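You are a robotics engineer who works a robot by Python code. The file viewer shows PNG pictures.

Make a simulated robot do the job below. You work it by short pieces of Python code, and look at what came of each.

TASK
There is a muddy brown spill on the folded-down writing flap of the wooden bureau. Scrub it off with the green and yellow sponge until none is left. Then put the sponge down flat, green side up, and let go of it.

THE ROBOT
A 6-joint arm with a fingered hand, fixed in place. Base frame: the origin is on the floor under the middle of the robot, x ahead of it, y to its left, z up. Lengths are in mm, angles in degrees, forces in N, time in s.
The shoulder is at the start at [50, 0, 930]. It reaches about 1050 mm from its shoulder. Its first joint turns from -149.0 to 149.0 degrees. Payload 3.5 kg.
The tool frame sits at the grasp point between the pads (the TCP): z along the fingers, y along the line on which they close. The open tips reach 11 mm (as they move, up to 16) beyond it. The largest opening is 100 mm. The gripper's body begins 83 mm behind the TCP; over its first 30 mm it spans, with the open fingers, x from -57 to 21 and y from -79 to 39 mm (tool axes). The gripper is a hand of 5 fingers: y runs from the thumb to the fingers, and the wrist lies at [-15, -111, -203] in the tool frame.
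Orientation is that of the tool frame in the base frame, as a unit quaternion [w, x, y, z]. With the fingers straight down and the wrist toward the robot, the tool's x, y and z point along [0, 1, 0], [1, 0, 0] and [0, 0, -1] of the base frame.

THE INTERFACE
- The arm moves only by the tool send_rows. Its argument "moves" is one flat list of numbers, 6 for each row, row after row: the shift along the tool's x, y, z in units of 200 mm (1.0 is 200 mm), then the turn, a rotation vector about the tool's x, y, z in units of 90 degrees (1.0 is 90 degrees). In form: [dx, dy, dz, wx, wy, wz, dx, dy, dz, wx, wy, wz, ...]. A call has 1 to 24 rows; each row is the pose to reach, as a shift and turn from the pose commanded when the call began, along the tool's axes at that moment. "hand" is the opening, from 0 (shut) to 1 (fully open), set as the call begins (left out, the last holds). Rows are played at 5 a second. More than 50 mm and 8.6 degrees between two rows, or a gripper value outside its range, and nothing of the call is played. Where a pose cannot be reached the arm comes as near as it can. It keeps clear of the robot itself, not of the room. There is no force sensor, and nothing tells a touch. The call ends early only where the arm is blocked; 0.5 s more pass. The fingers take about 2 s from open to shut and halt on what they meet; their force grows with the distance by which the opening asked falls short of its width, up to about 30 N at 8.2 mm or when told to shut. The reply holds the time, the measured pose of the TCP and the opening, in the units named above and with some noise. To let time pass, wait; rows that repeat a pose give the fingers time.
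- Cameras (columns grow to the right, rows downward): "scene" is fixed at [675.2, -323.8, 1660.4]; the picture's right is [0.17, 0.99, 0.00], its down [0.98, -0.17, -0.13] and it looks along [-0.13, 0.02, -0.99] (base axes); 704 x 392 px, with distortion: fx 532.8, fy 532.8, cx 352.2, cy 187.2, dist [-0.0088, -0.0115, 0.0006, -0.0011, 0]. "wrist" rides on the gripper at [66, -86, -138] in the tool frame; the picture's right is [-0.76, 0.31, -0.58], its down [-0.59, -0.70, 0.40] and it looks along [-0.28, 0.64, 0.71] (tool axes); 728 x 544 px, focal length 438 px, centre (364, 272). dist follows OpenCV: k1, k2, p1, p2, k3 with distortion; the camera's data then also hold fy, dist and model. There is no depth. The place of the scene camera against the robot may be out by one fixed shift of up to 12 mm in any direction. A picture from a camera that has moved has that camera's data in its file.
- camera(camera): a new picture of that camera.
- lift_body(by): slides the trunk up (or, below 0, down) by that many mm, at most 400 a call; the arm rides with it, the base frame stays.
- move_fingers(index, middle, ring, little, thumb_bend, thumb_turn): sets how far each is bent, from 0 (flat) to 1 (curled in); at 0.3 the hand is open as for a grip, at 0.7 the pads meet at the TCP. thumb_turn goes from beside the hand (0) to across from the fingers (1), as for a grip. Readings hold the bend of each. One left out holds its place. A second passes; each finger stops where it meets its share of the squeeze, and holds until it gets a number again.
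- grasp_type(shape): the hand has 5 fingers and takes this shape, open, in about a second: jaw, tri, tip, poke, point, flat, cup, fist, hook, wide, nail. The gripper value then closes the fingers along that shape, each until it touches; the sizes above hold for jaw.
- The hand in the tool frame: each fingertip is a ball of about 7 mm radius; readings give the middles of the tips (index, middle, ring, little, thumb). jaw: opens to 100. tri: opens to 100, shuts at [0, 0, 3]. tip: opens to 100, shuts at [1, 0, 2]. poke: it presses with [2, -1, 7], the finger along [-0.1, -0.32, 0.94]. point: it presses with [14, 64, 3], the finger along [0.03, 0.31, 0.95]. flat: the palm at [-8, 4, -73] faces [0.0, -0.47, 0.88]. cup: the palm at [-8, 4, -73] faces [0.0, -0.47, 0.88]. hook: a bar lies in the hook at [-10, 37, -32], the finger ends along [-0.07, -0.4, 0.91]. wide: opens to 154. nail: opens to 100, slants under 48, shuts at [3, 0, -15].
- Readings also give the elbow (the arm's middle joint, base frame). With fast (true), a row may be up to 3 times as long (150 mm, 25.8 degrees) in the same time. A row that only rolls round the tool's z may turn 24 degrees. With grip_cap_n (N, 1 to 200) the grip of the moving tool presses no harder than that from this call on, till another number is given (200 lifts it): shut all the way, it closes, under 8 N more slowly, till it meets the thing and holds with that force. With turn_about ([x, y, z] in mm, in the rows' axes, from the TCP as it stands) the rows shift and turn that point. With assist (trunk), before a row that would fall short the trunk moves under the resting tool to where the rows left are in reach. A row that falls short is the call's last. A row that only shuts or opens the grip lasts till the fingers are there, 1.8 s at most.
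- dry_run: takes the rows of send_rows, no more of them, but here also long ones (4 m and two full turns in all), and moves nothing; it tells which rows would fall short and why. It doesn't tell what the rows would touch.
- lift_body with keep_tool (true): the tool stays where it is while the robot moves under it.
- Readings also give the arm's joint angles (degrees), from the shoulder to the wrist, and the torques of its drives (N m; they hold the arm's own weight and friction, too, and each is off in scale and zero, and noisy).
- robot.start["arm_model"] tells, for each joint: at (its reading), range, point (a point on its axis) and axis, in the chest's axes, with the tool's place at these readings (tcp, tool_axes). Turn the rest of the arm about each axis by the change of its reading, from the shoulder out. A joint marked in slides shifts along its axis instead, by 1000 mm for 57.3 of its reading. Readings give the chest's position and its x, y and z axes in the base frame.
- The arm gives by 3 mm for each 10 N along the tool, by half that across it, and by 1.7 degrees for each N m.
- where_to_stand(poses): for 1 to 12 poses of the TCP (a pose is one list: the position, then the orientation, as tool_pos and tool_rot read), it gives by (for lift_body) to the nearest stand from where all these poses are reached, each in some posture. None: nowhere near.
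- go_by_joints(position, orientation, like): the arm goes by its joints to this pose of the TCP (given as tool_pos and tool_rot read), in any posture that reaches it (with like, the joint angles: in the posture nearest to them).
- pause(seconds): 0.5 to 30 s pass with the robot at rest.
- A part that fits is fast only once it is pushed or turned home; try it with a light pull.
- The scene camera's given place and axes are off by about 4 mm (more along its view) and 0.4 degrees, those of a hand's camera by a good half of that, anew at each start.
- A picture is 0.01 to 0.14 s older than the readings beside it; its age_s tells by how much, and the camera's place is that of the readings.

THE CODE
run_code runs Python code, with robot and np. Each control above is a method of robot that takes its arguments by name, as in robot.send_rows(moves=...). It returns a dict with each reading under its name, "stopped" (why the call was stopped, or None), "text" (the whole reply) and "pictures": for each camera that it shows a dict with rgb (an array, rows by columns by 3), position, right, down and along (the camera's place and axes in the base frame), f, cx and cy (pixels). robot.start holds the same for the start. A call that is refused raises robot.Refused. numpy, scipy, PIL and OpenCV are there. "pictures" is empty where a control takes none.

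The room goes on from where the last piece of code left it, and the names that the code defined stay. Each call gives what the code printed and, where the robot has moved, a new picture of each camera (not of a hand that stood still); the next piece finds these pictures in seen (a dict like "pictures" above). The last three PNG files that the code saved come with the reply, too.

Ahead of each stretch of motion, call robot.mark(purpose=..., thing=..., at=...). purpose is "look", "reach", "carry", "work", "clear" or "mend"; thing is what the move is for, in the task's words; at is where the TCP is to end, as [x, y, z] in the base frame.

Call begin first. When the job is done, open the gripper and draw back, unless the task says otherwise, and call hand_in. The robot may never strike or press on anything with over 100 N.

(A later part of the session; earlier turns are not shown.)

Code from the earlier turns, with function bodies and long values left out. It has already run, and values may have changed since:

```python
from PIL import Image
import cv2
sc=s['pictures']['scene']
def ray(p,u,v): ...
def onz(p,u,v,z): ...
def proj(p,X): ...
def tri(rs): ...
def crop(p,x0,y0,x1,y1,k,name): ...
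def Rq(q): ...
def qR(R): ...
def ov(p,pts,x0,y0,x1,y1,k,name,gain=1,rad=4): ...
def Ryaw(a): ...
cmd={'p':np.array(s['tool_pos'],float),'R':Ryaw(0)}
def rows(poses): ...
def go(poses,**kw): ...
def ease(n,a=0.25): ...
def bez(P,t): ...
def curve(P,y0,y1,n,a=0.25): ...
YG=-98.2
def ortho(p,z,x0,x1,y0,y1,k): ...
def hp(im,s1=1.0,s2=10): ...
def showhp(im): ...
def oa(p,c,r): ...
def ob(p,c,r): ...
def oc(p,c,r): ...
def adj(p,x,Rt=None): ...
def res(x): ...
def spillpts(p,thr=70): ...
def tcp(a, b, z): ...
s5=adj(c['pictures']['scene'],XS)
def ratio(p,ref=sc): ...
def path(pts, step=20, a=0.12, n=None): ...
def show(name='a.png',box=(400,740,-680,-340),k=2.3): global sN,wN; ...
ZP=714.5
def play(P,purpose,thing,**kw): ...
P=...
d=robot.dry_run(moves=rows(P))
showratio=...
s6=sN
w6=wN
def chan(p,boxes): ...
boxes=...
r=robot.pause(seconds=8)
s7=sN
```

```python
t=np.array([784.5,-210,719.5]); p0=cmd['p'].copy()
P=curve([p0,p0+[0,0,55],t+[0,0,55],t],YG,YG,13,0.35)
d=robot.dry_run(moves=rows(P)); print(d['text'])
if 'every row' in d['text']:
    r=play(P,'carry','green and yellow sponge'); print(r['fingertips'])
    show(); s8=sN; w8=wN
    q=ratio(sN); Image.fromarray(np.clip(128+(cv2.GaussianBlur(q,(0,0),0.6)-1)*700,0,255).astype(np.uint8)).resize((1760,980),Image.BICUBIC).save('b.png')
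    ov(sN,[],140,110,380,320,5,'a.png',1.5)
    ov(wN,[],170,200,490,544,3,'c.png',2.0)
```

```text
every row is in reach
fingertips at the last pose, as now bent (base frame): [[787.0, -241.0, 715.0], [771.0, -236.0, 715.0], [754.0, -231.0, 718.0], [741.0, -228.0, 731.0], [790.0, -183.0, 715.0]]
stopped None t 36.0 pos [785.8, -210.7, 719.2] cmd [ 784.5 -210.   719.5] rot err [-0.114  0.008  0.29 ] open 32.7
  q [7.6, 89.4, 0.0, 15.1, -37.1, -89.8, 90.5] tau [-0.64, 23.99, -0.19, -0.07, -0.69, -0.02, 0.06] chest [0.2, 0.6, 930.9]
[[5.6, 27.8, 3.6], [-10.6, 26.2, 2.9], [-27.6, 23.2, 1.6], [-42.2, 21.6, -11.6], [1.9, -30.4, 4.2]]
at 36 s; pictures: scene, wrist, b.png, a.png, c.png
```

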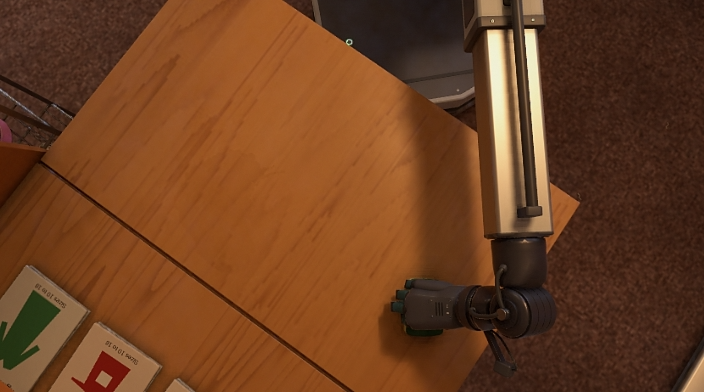

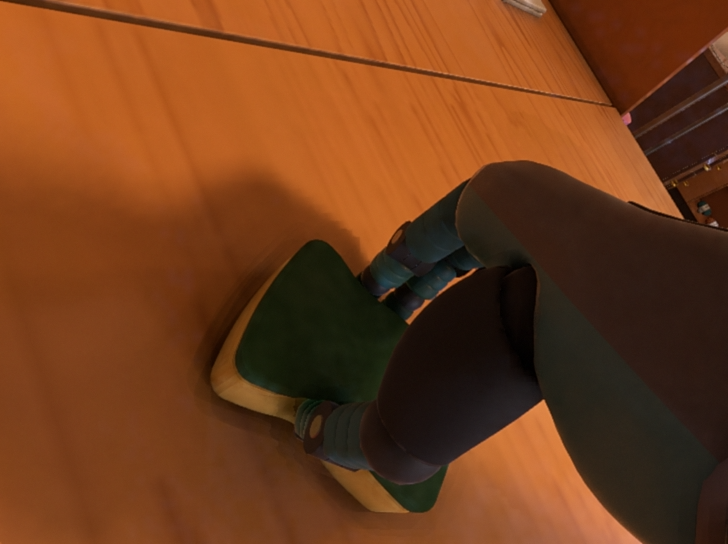

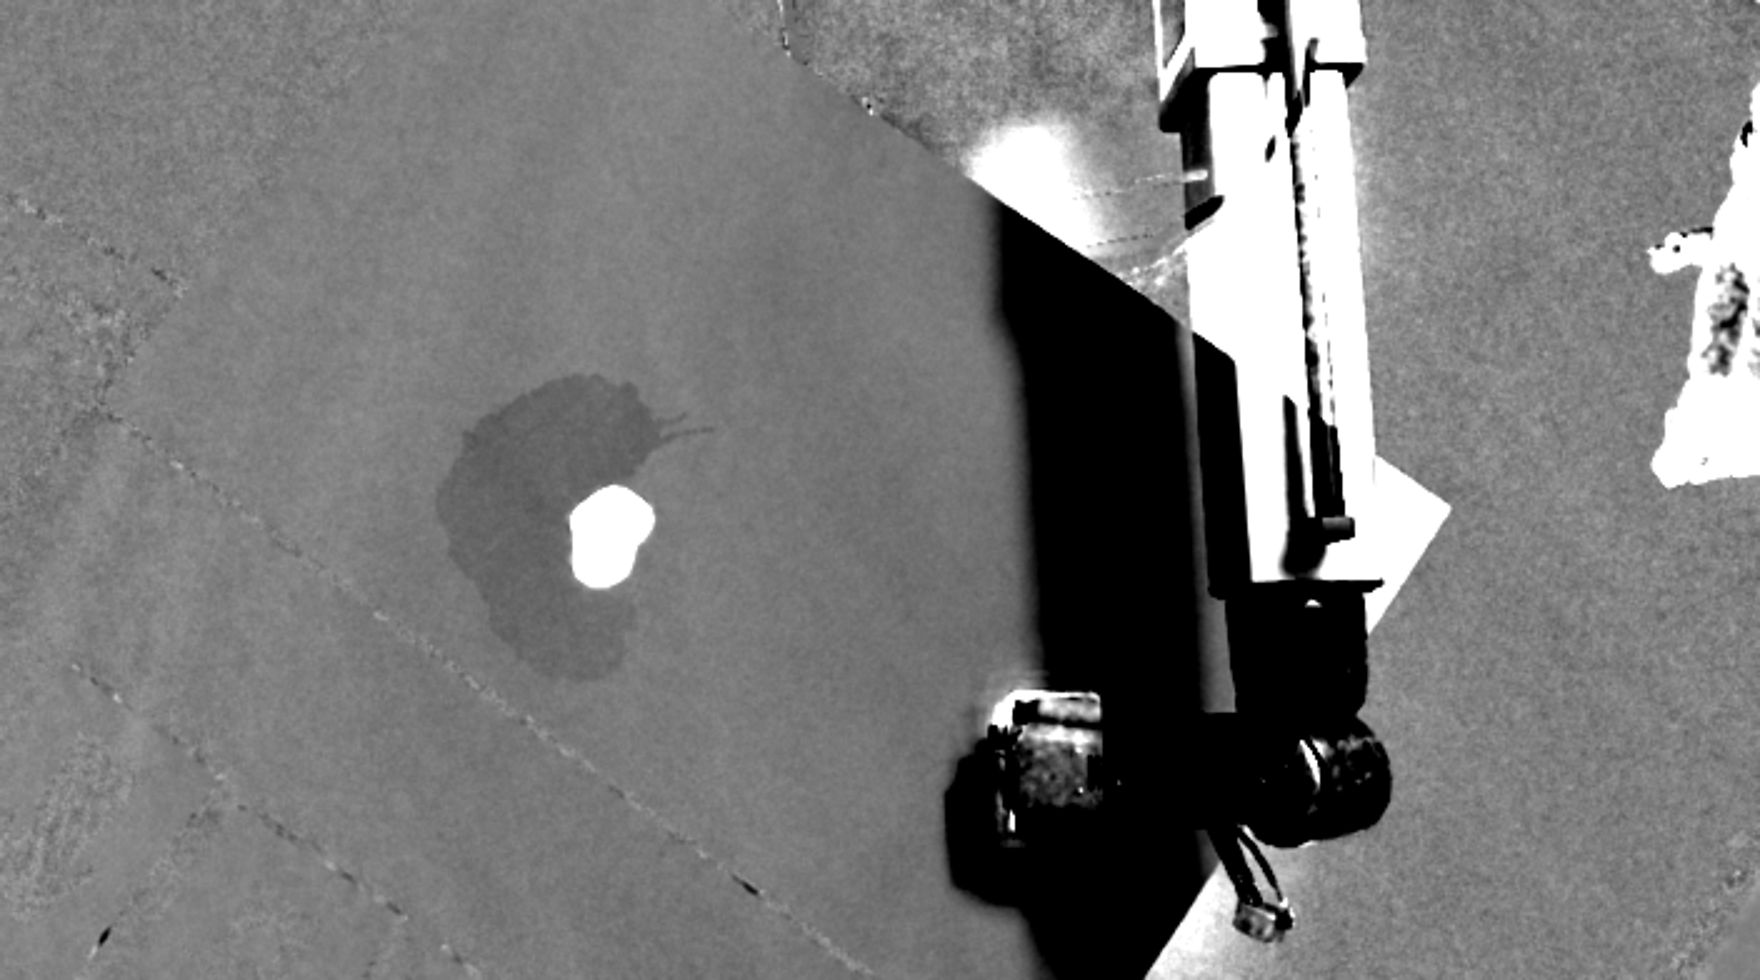

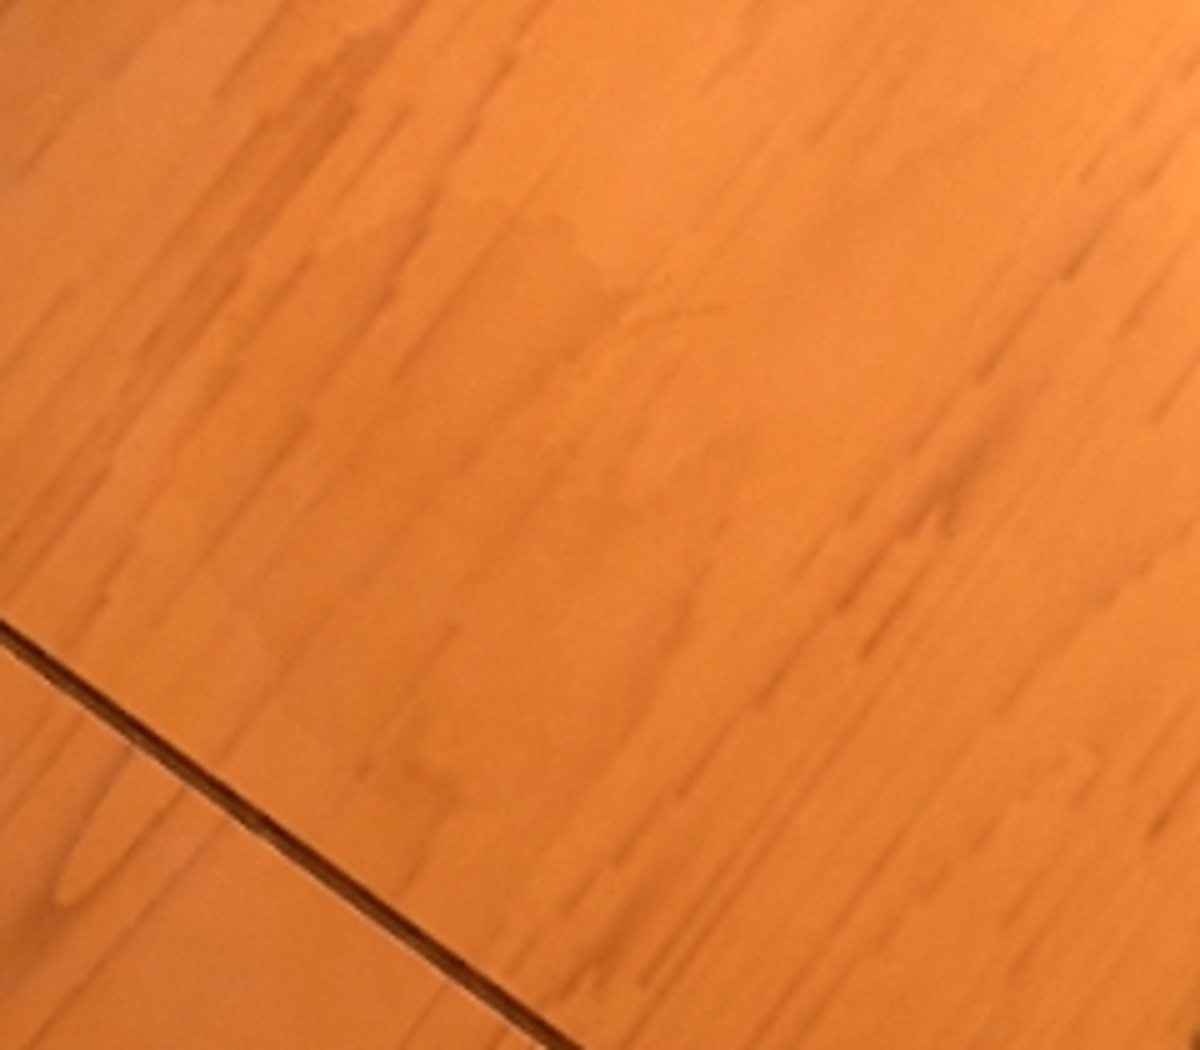

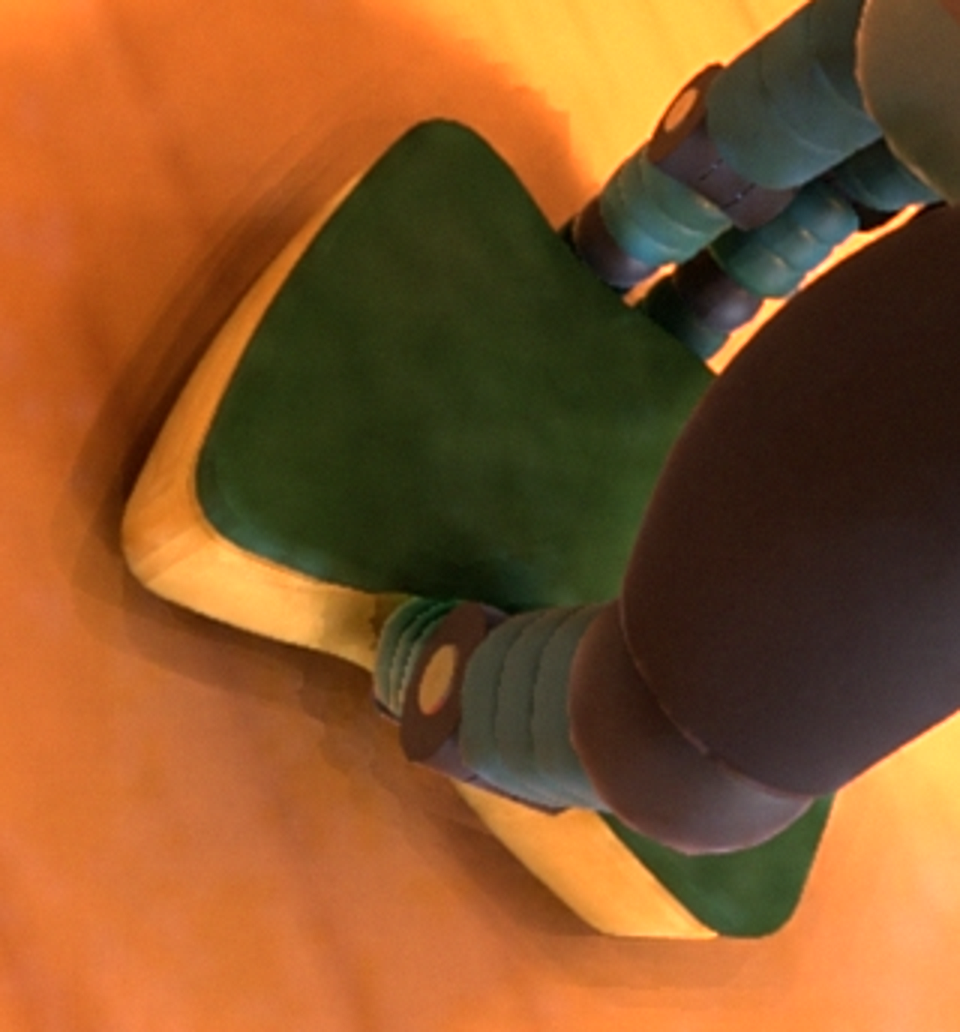

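```python
p0=cmd['p'].copy(); t=np.array([740.,-110,870])
robot.mark(purpose='clear',thing='green and yellow sponge',at=[float(v) for v in t])
r=go([(p0,cmd['R'])],hand=1.0); print(r['fingertips'])
if r['opening']>85:
    r=go(curve([p0,p0+[0,0,90],p0+[0,0,130],t],YG,YG,9,0.35))
    show(); s9=sN
    q=ratio(sN); Image.fromarray(np.clip(128+(cv2.GaussianBlur(q,(0,0),0.6)-1)*700,0,255).astype(np.uint8)).resize((1760,980),Image.BICUBIC).save('b.png')
    ov(sN,[],140,110,500,370,4,'a.png',1.5); print(chan(sN,boxes))
```

```text
stopped None t 37.0 pos [785.8, -210.7, 718.9] cmd [ 784.5 -210.   719.5] rot err [-0.114  0.008  0.29 ] open 99.4
  q [7.6, 89.4, 0.0, 15.1, -37.1, -89.7, 90.6] tau [-0.27, 24.73, -0.17, 0.44, -0.98, 0.1, 0.08] chest [0.2, 0.6, 930.9]
[[5.7, 56.0, -0.2], [-11.5, 57.0, 4.4], [-28.9, 57.8, -0.5], [-43.2, 54.1, -21.2], [0.3, -57.5, 2.9]]
stopped None t 39.8 pos [739.6, -112.3, 869.8] cmd [ 740. -110.  870.] rot err [-0.114  0.008  0.29 ] open 98.4
  q [0.0, 101.6, 0.0, 13.0, -38.0, -104.0, 89.2] tau [0.01, 22.74, -0.35, 4.04, -0.91, 0.15, 0.08] chest [0.2, 0.8, 930.9]
[[0.979 0.967 0.936]
 [0.977 0.968 0.95 ]
 [0.982 0.973 0.955]
 [0.979 0.968 0.94 ]
 [0.999 1.001 1.006]
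 [0.986 0.985 0.989]
 [0.996 1.    1.001]]
at 40 s; pictures: scene, wrist, b.png, a.png
```

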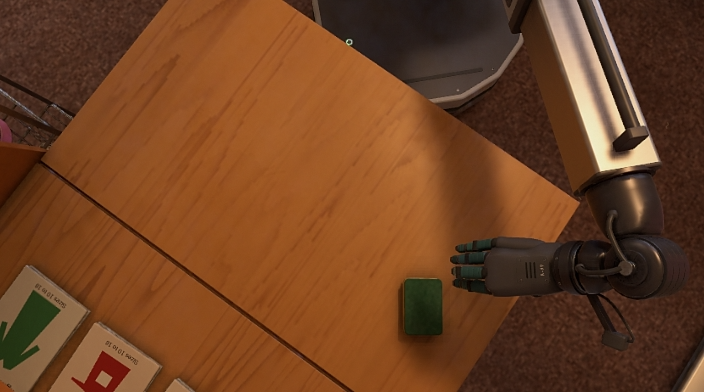

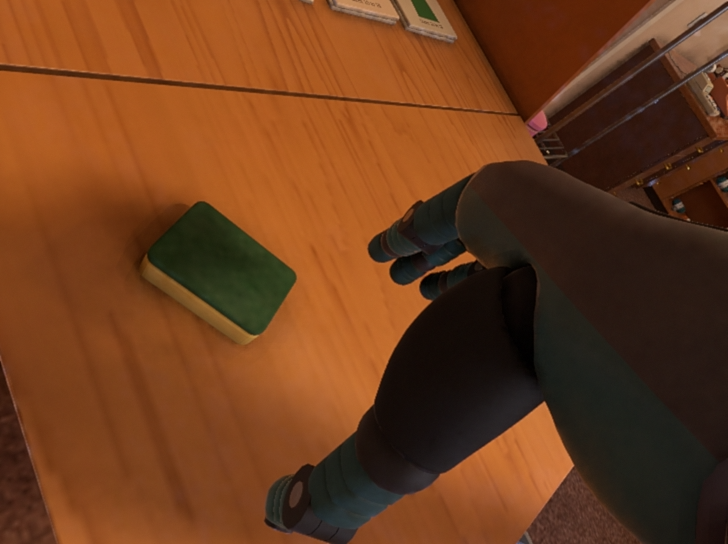

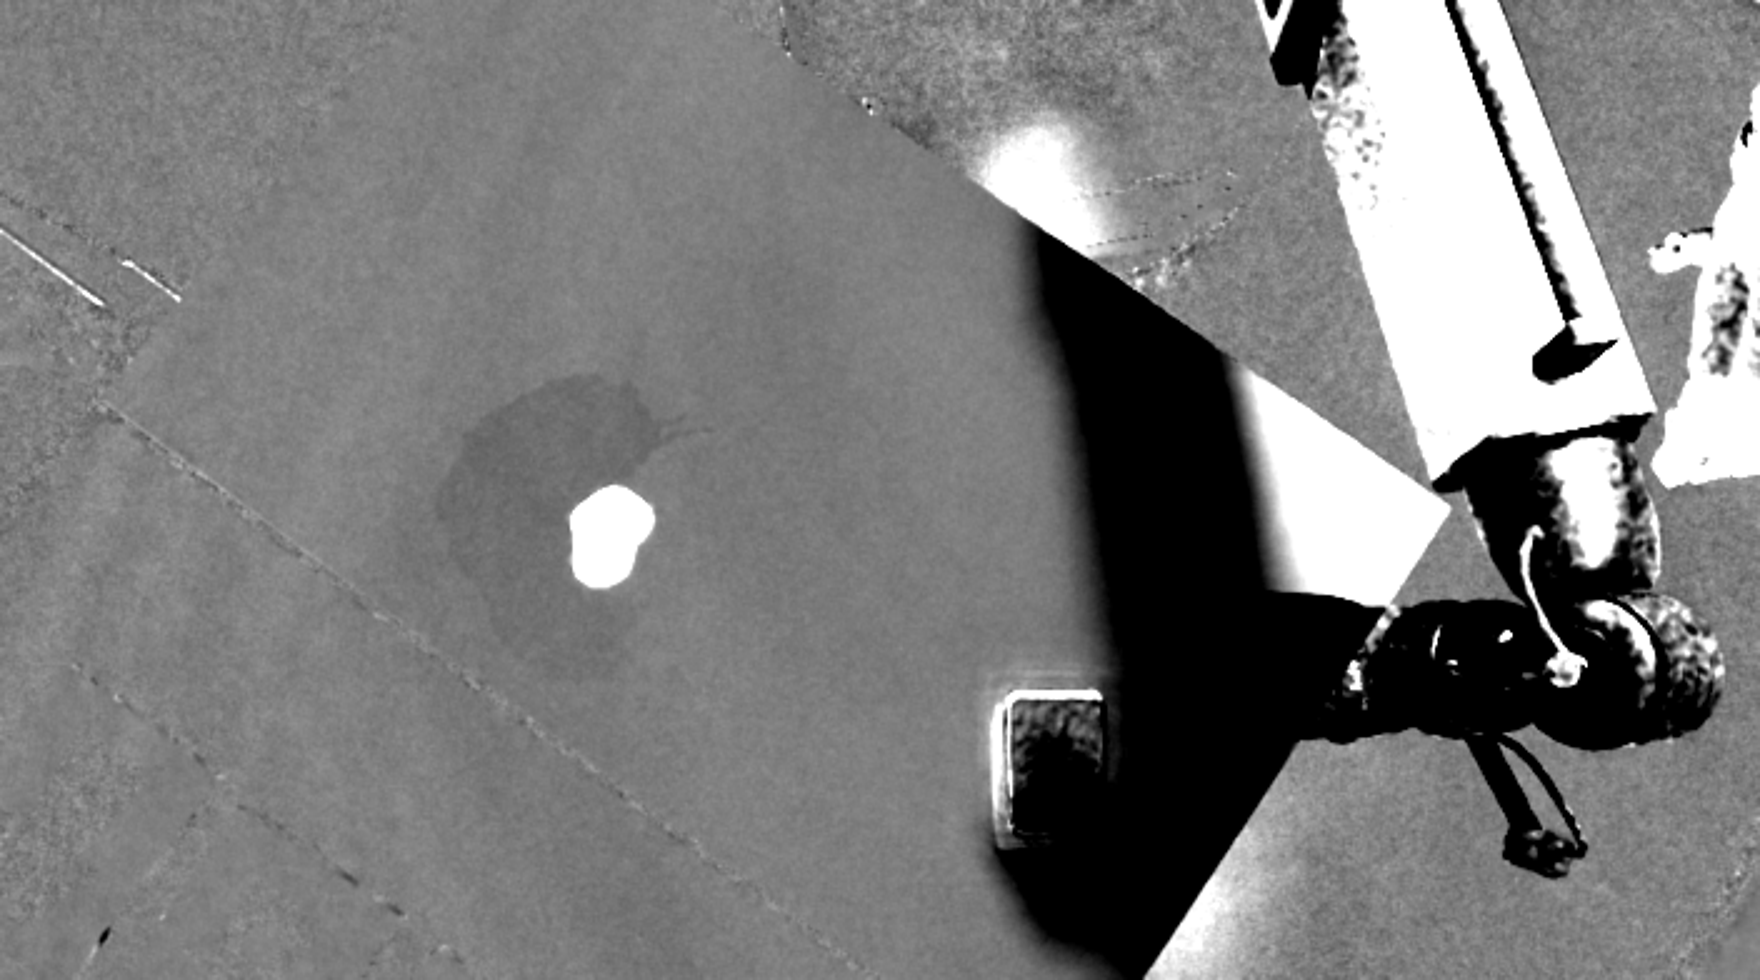

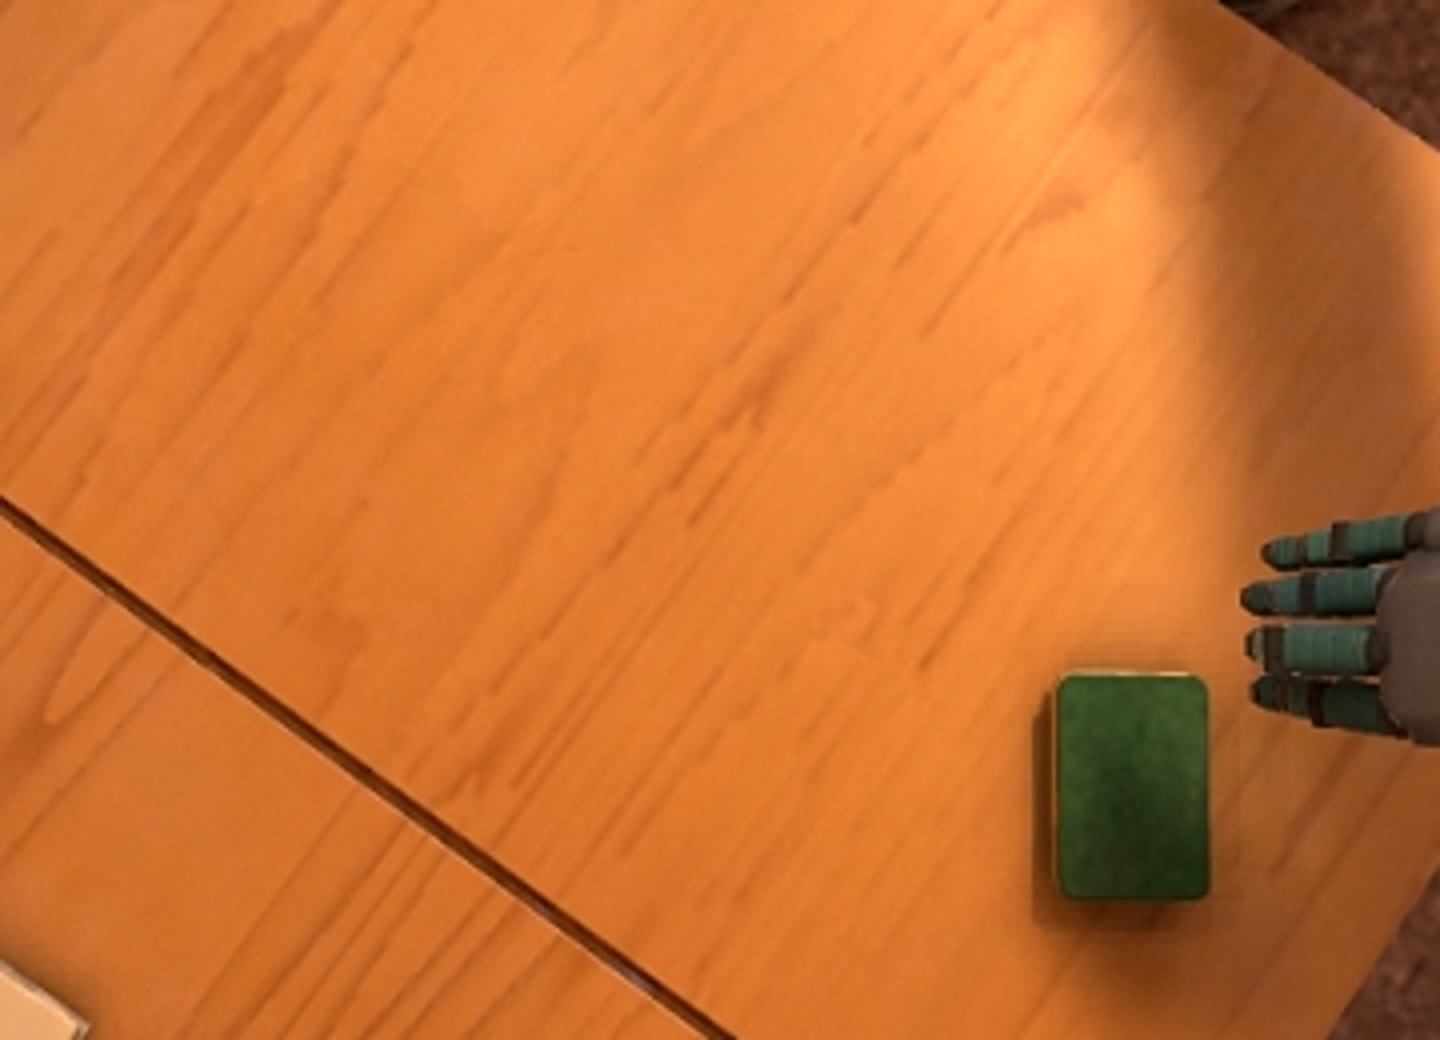

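Request:
hand_in()

```text
Handed in.
```

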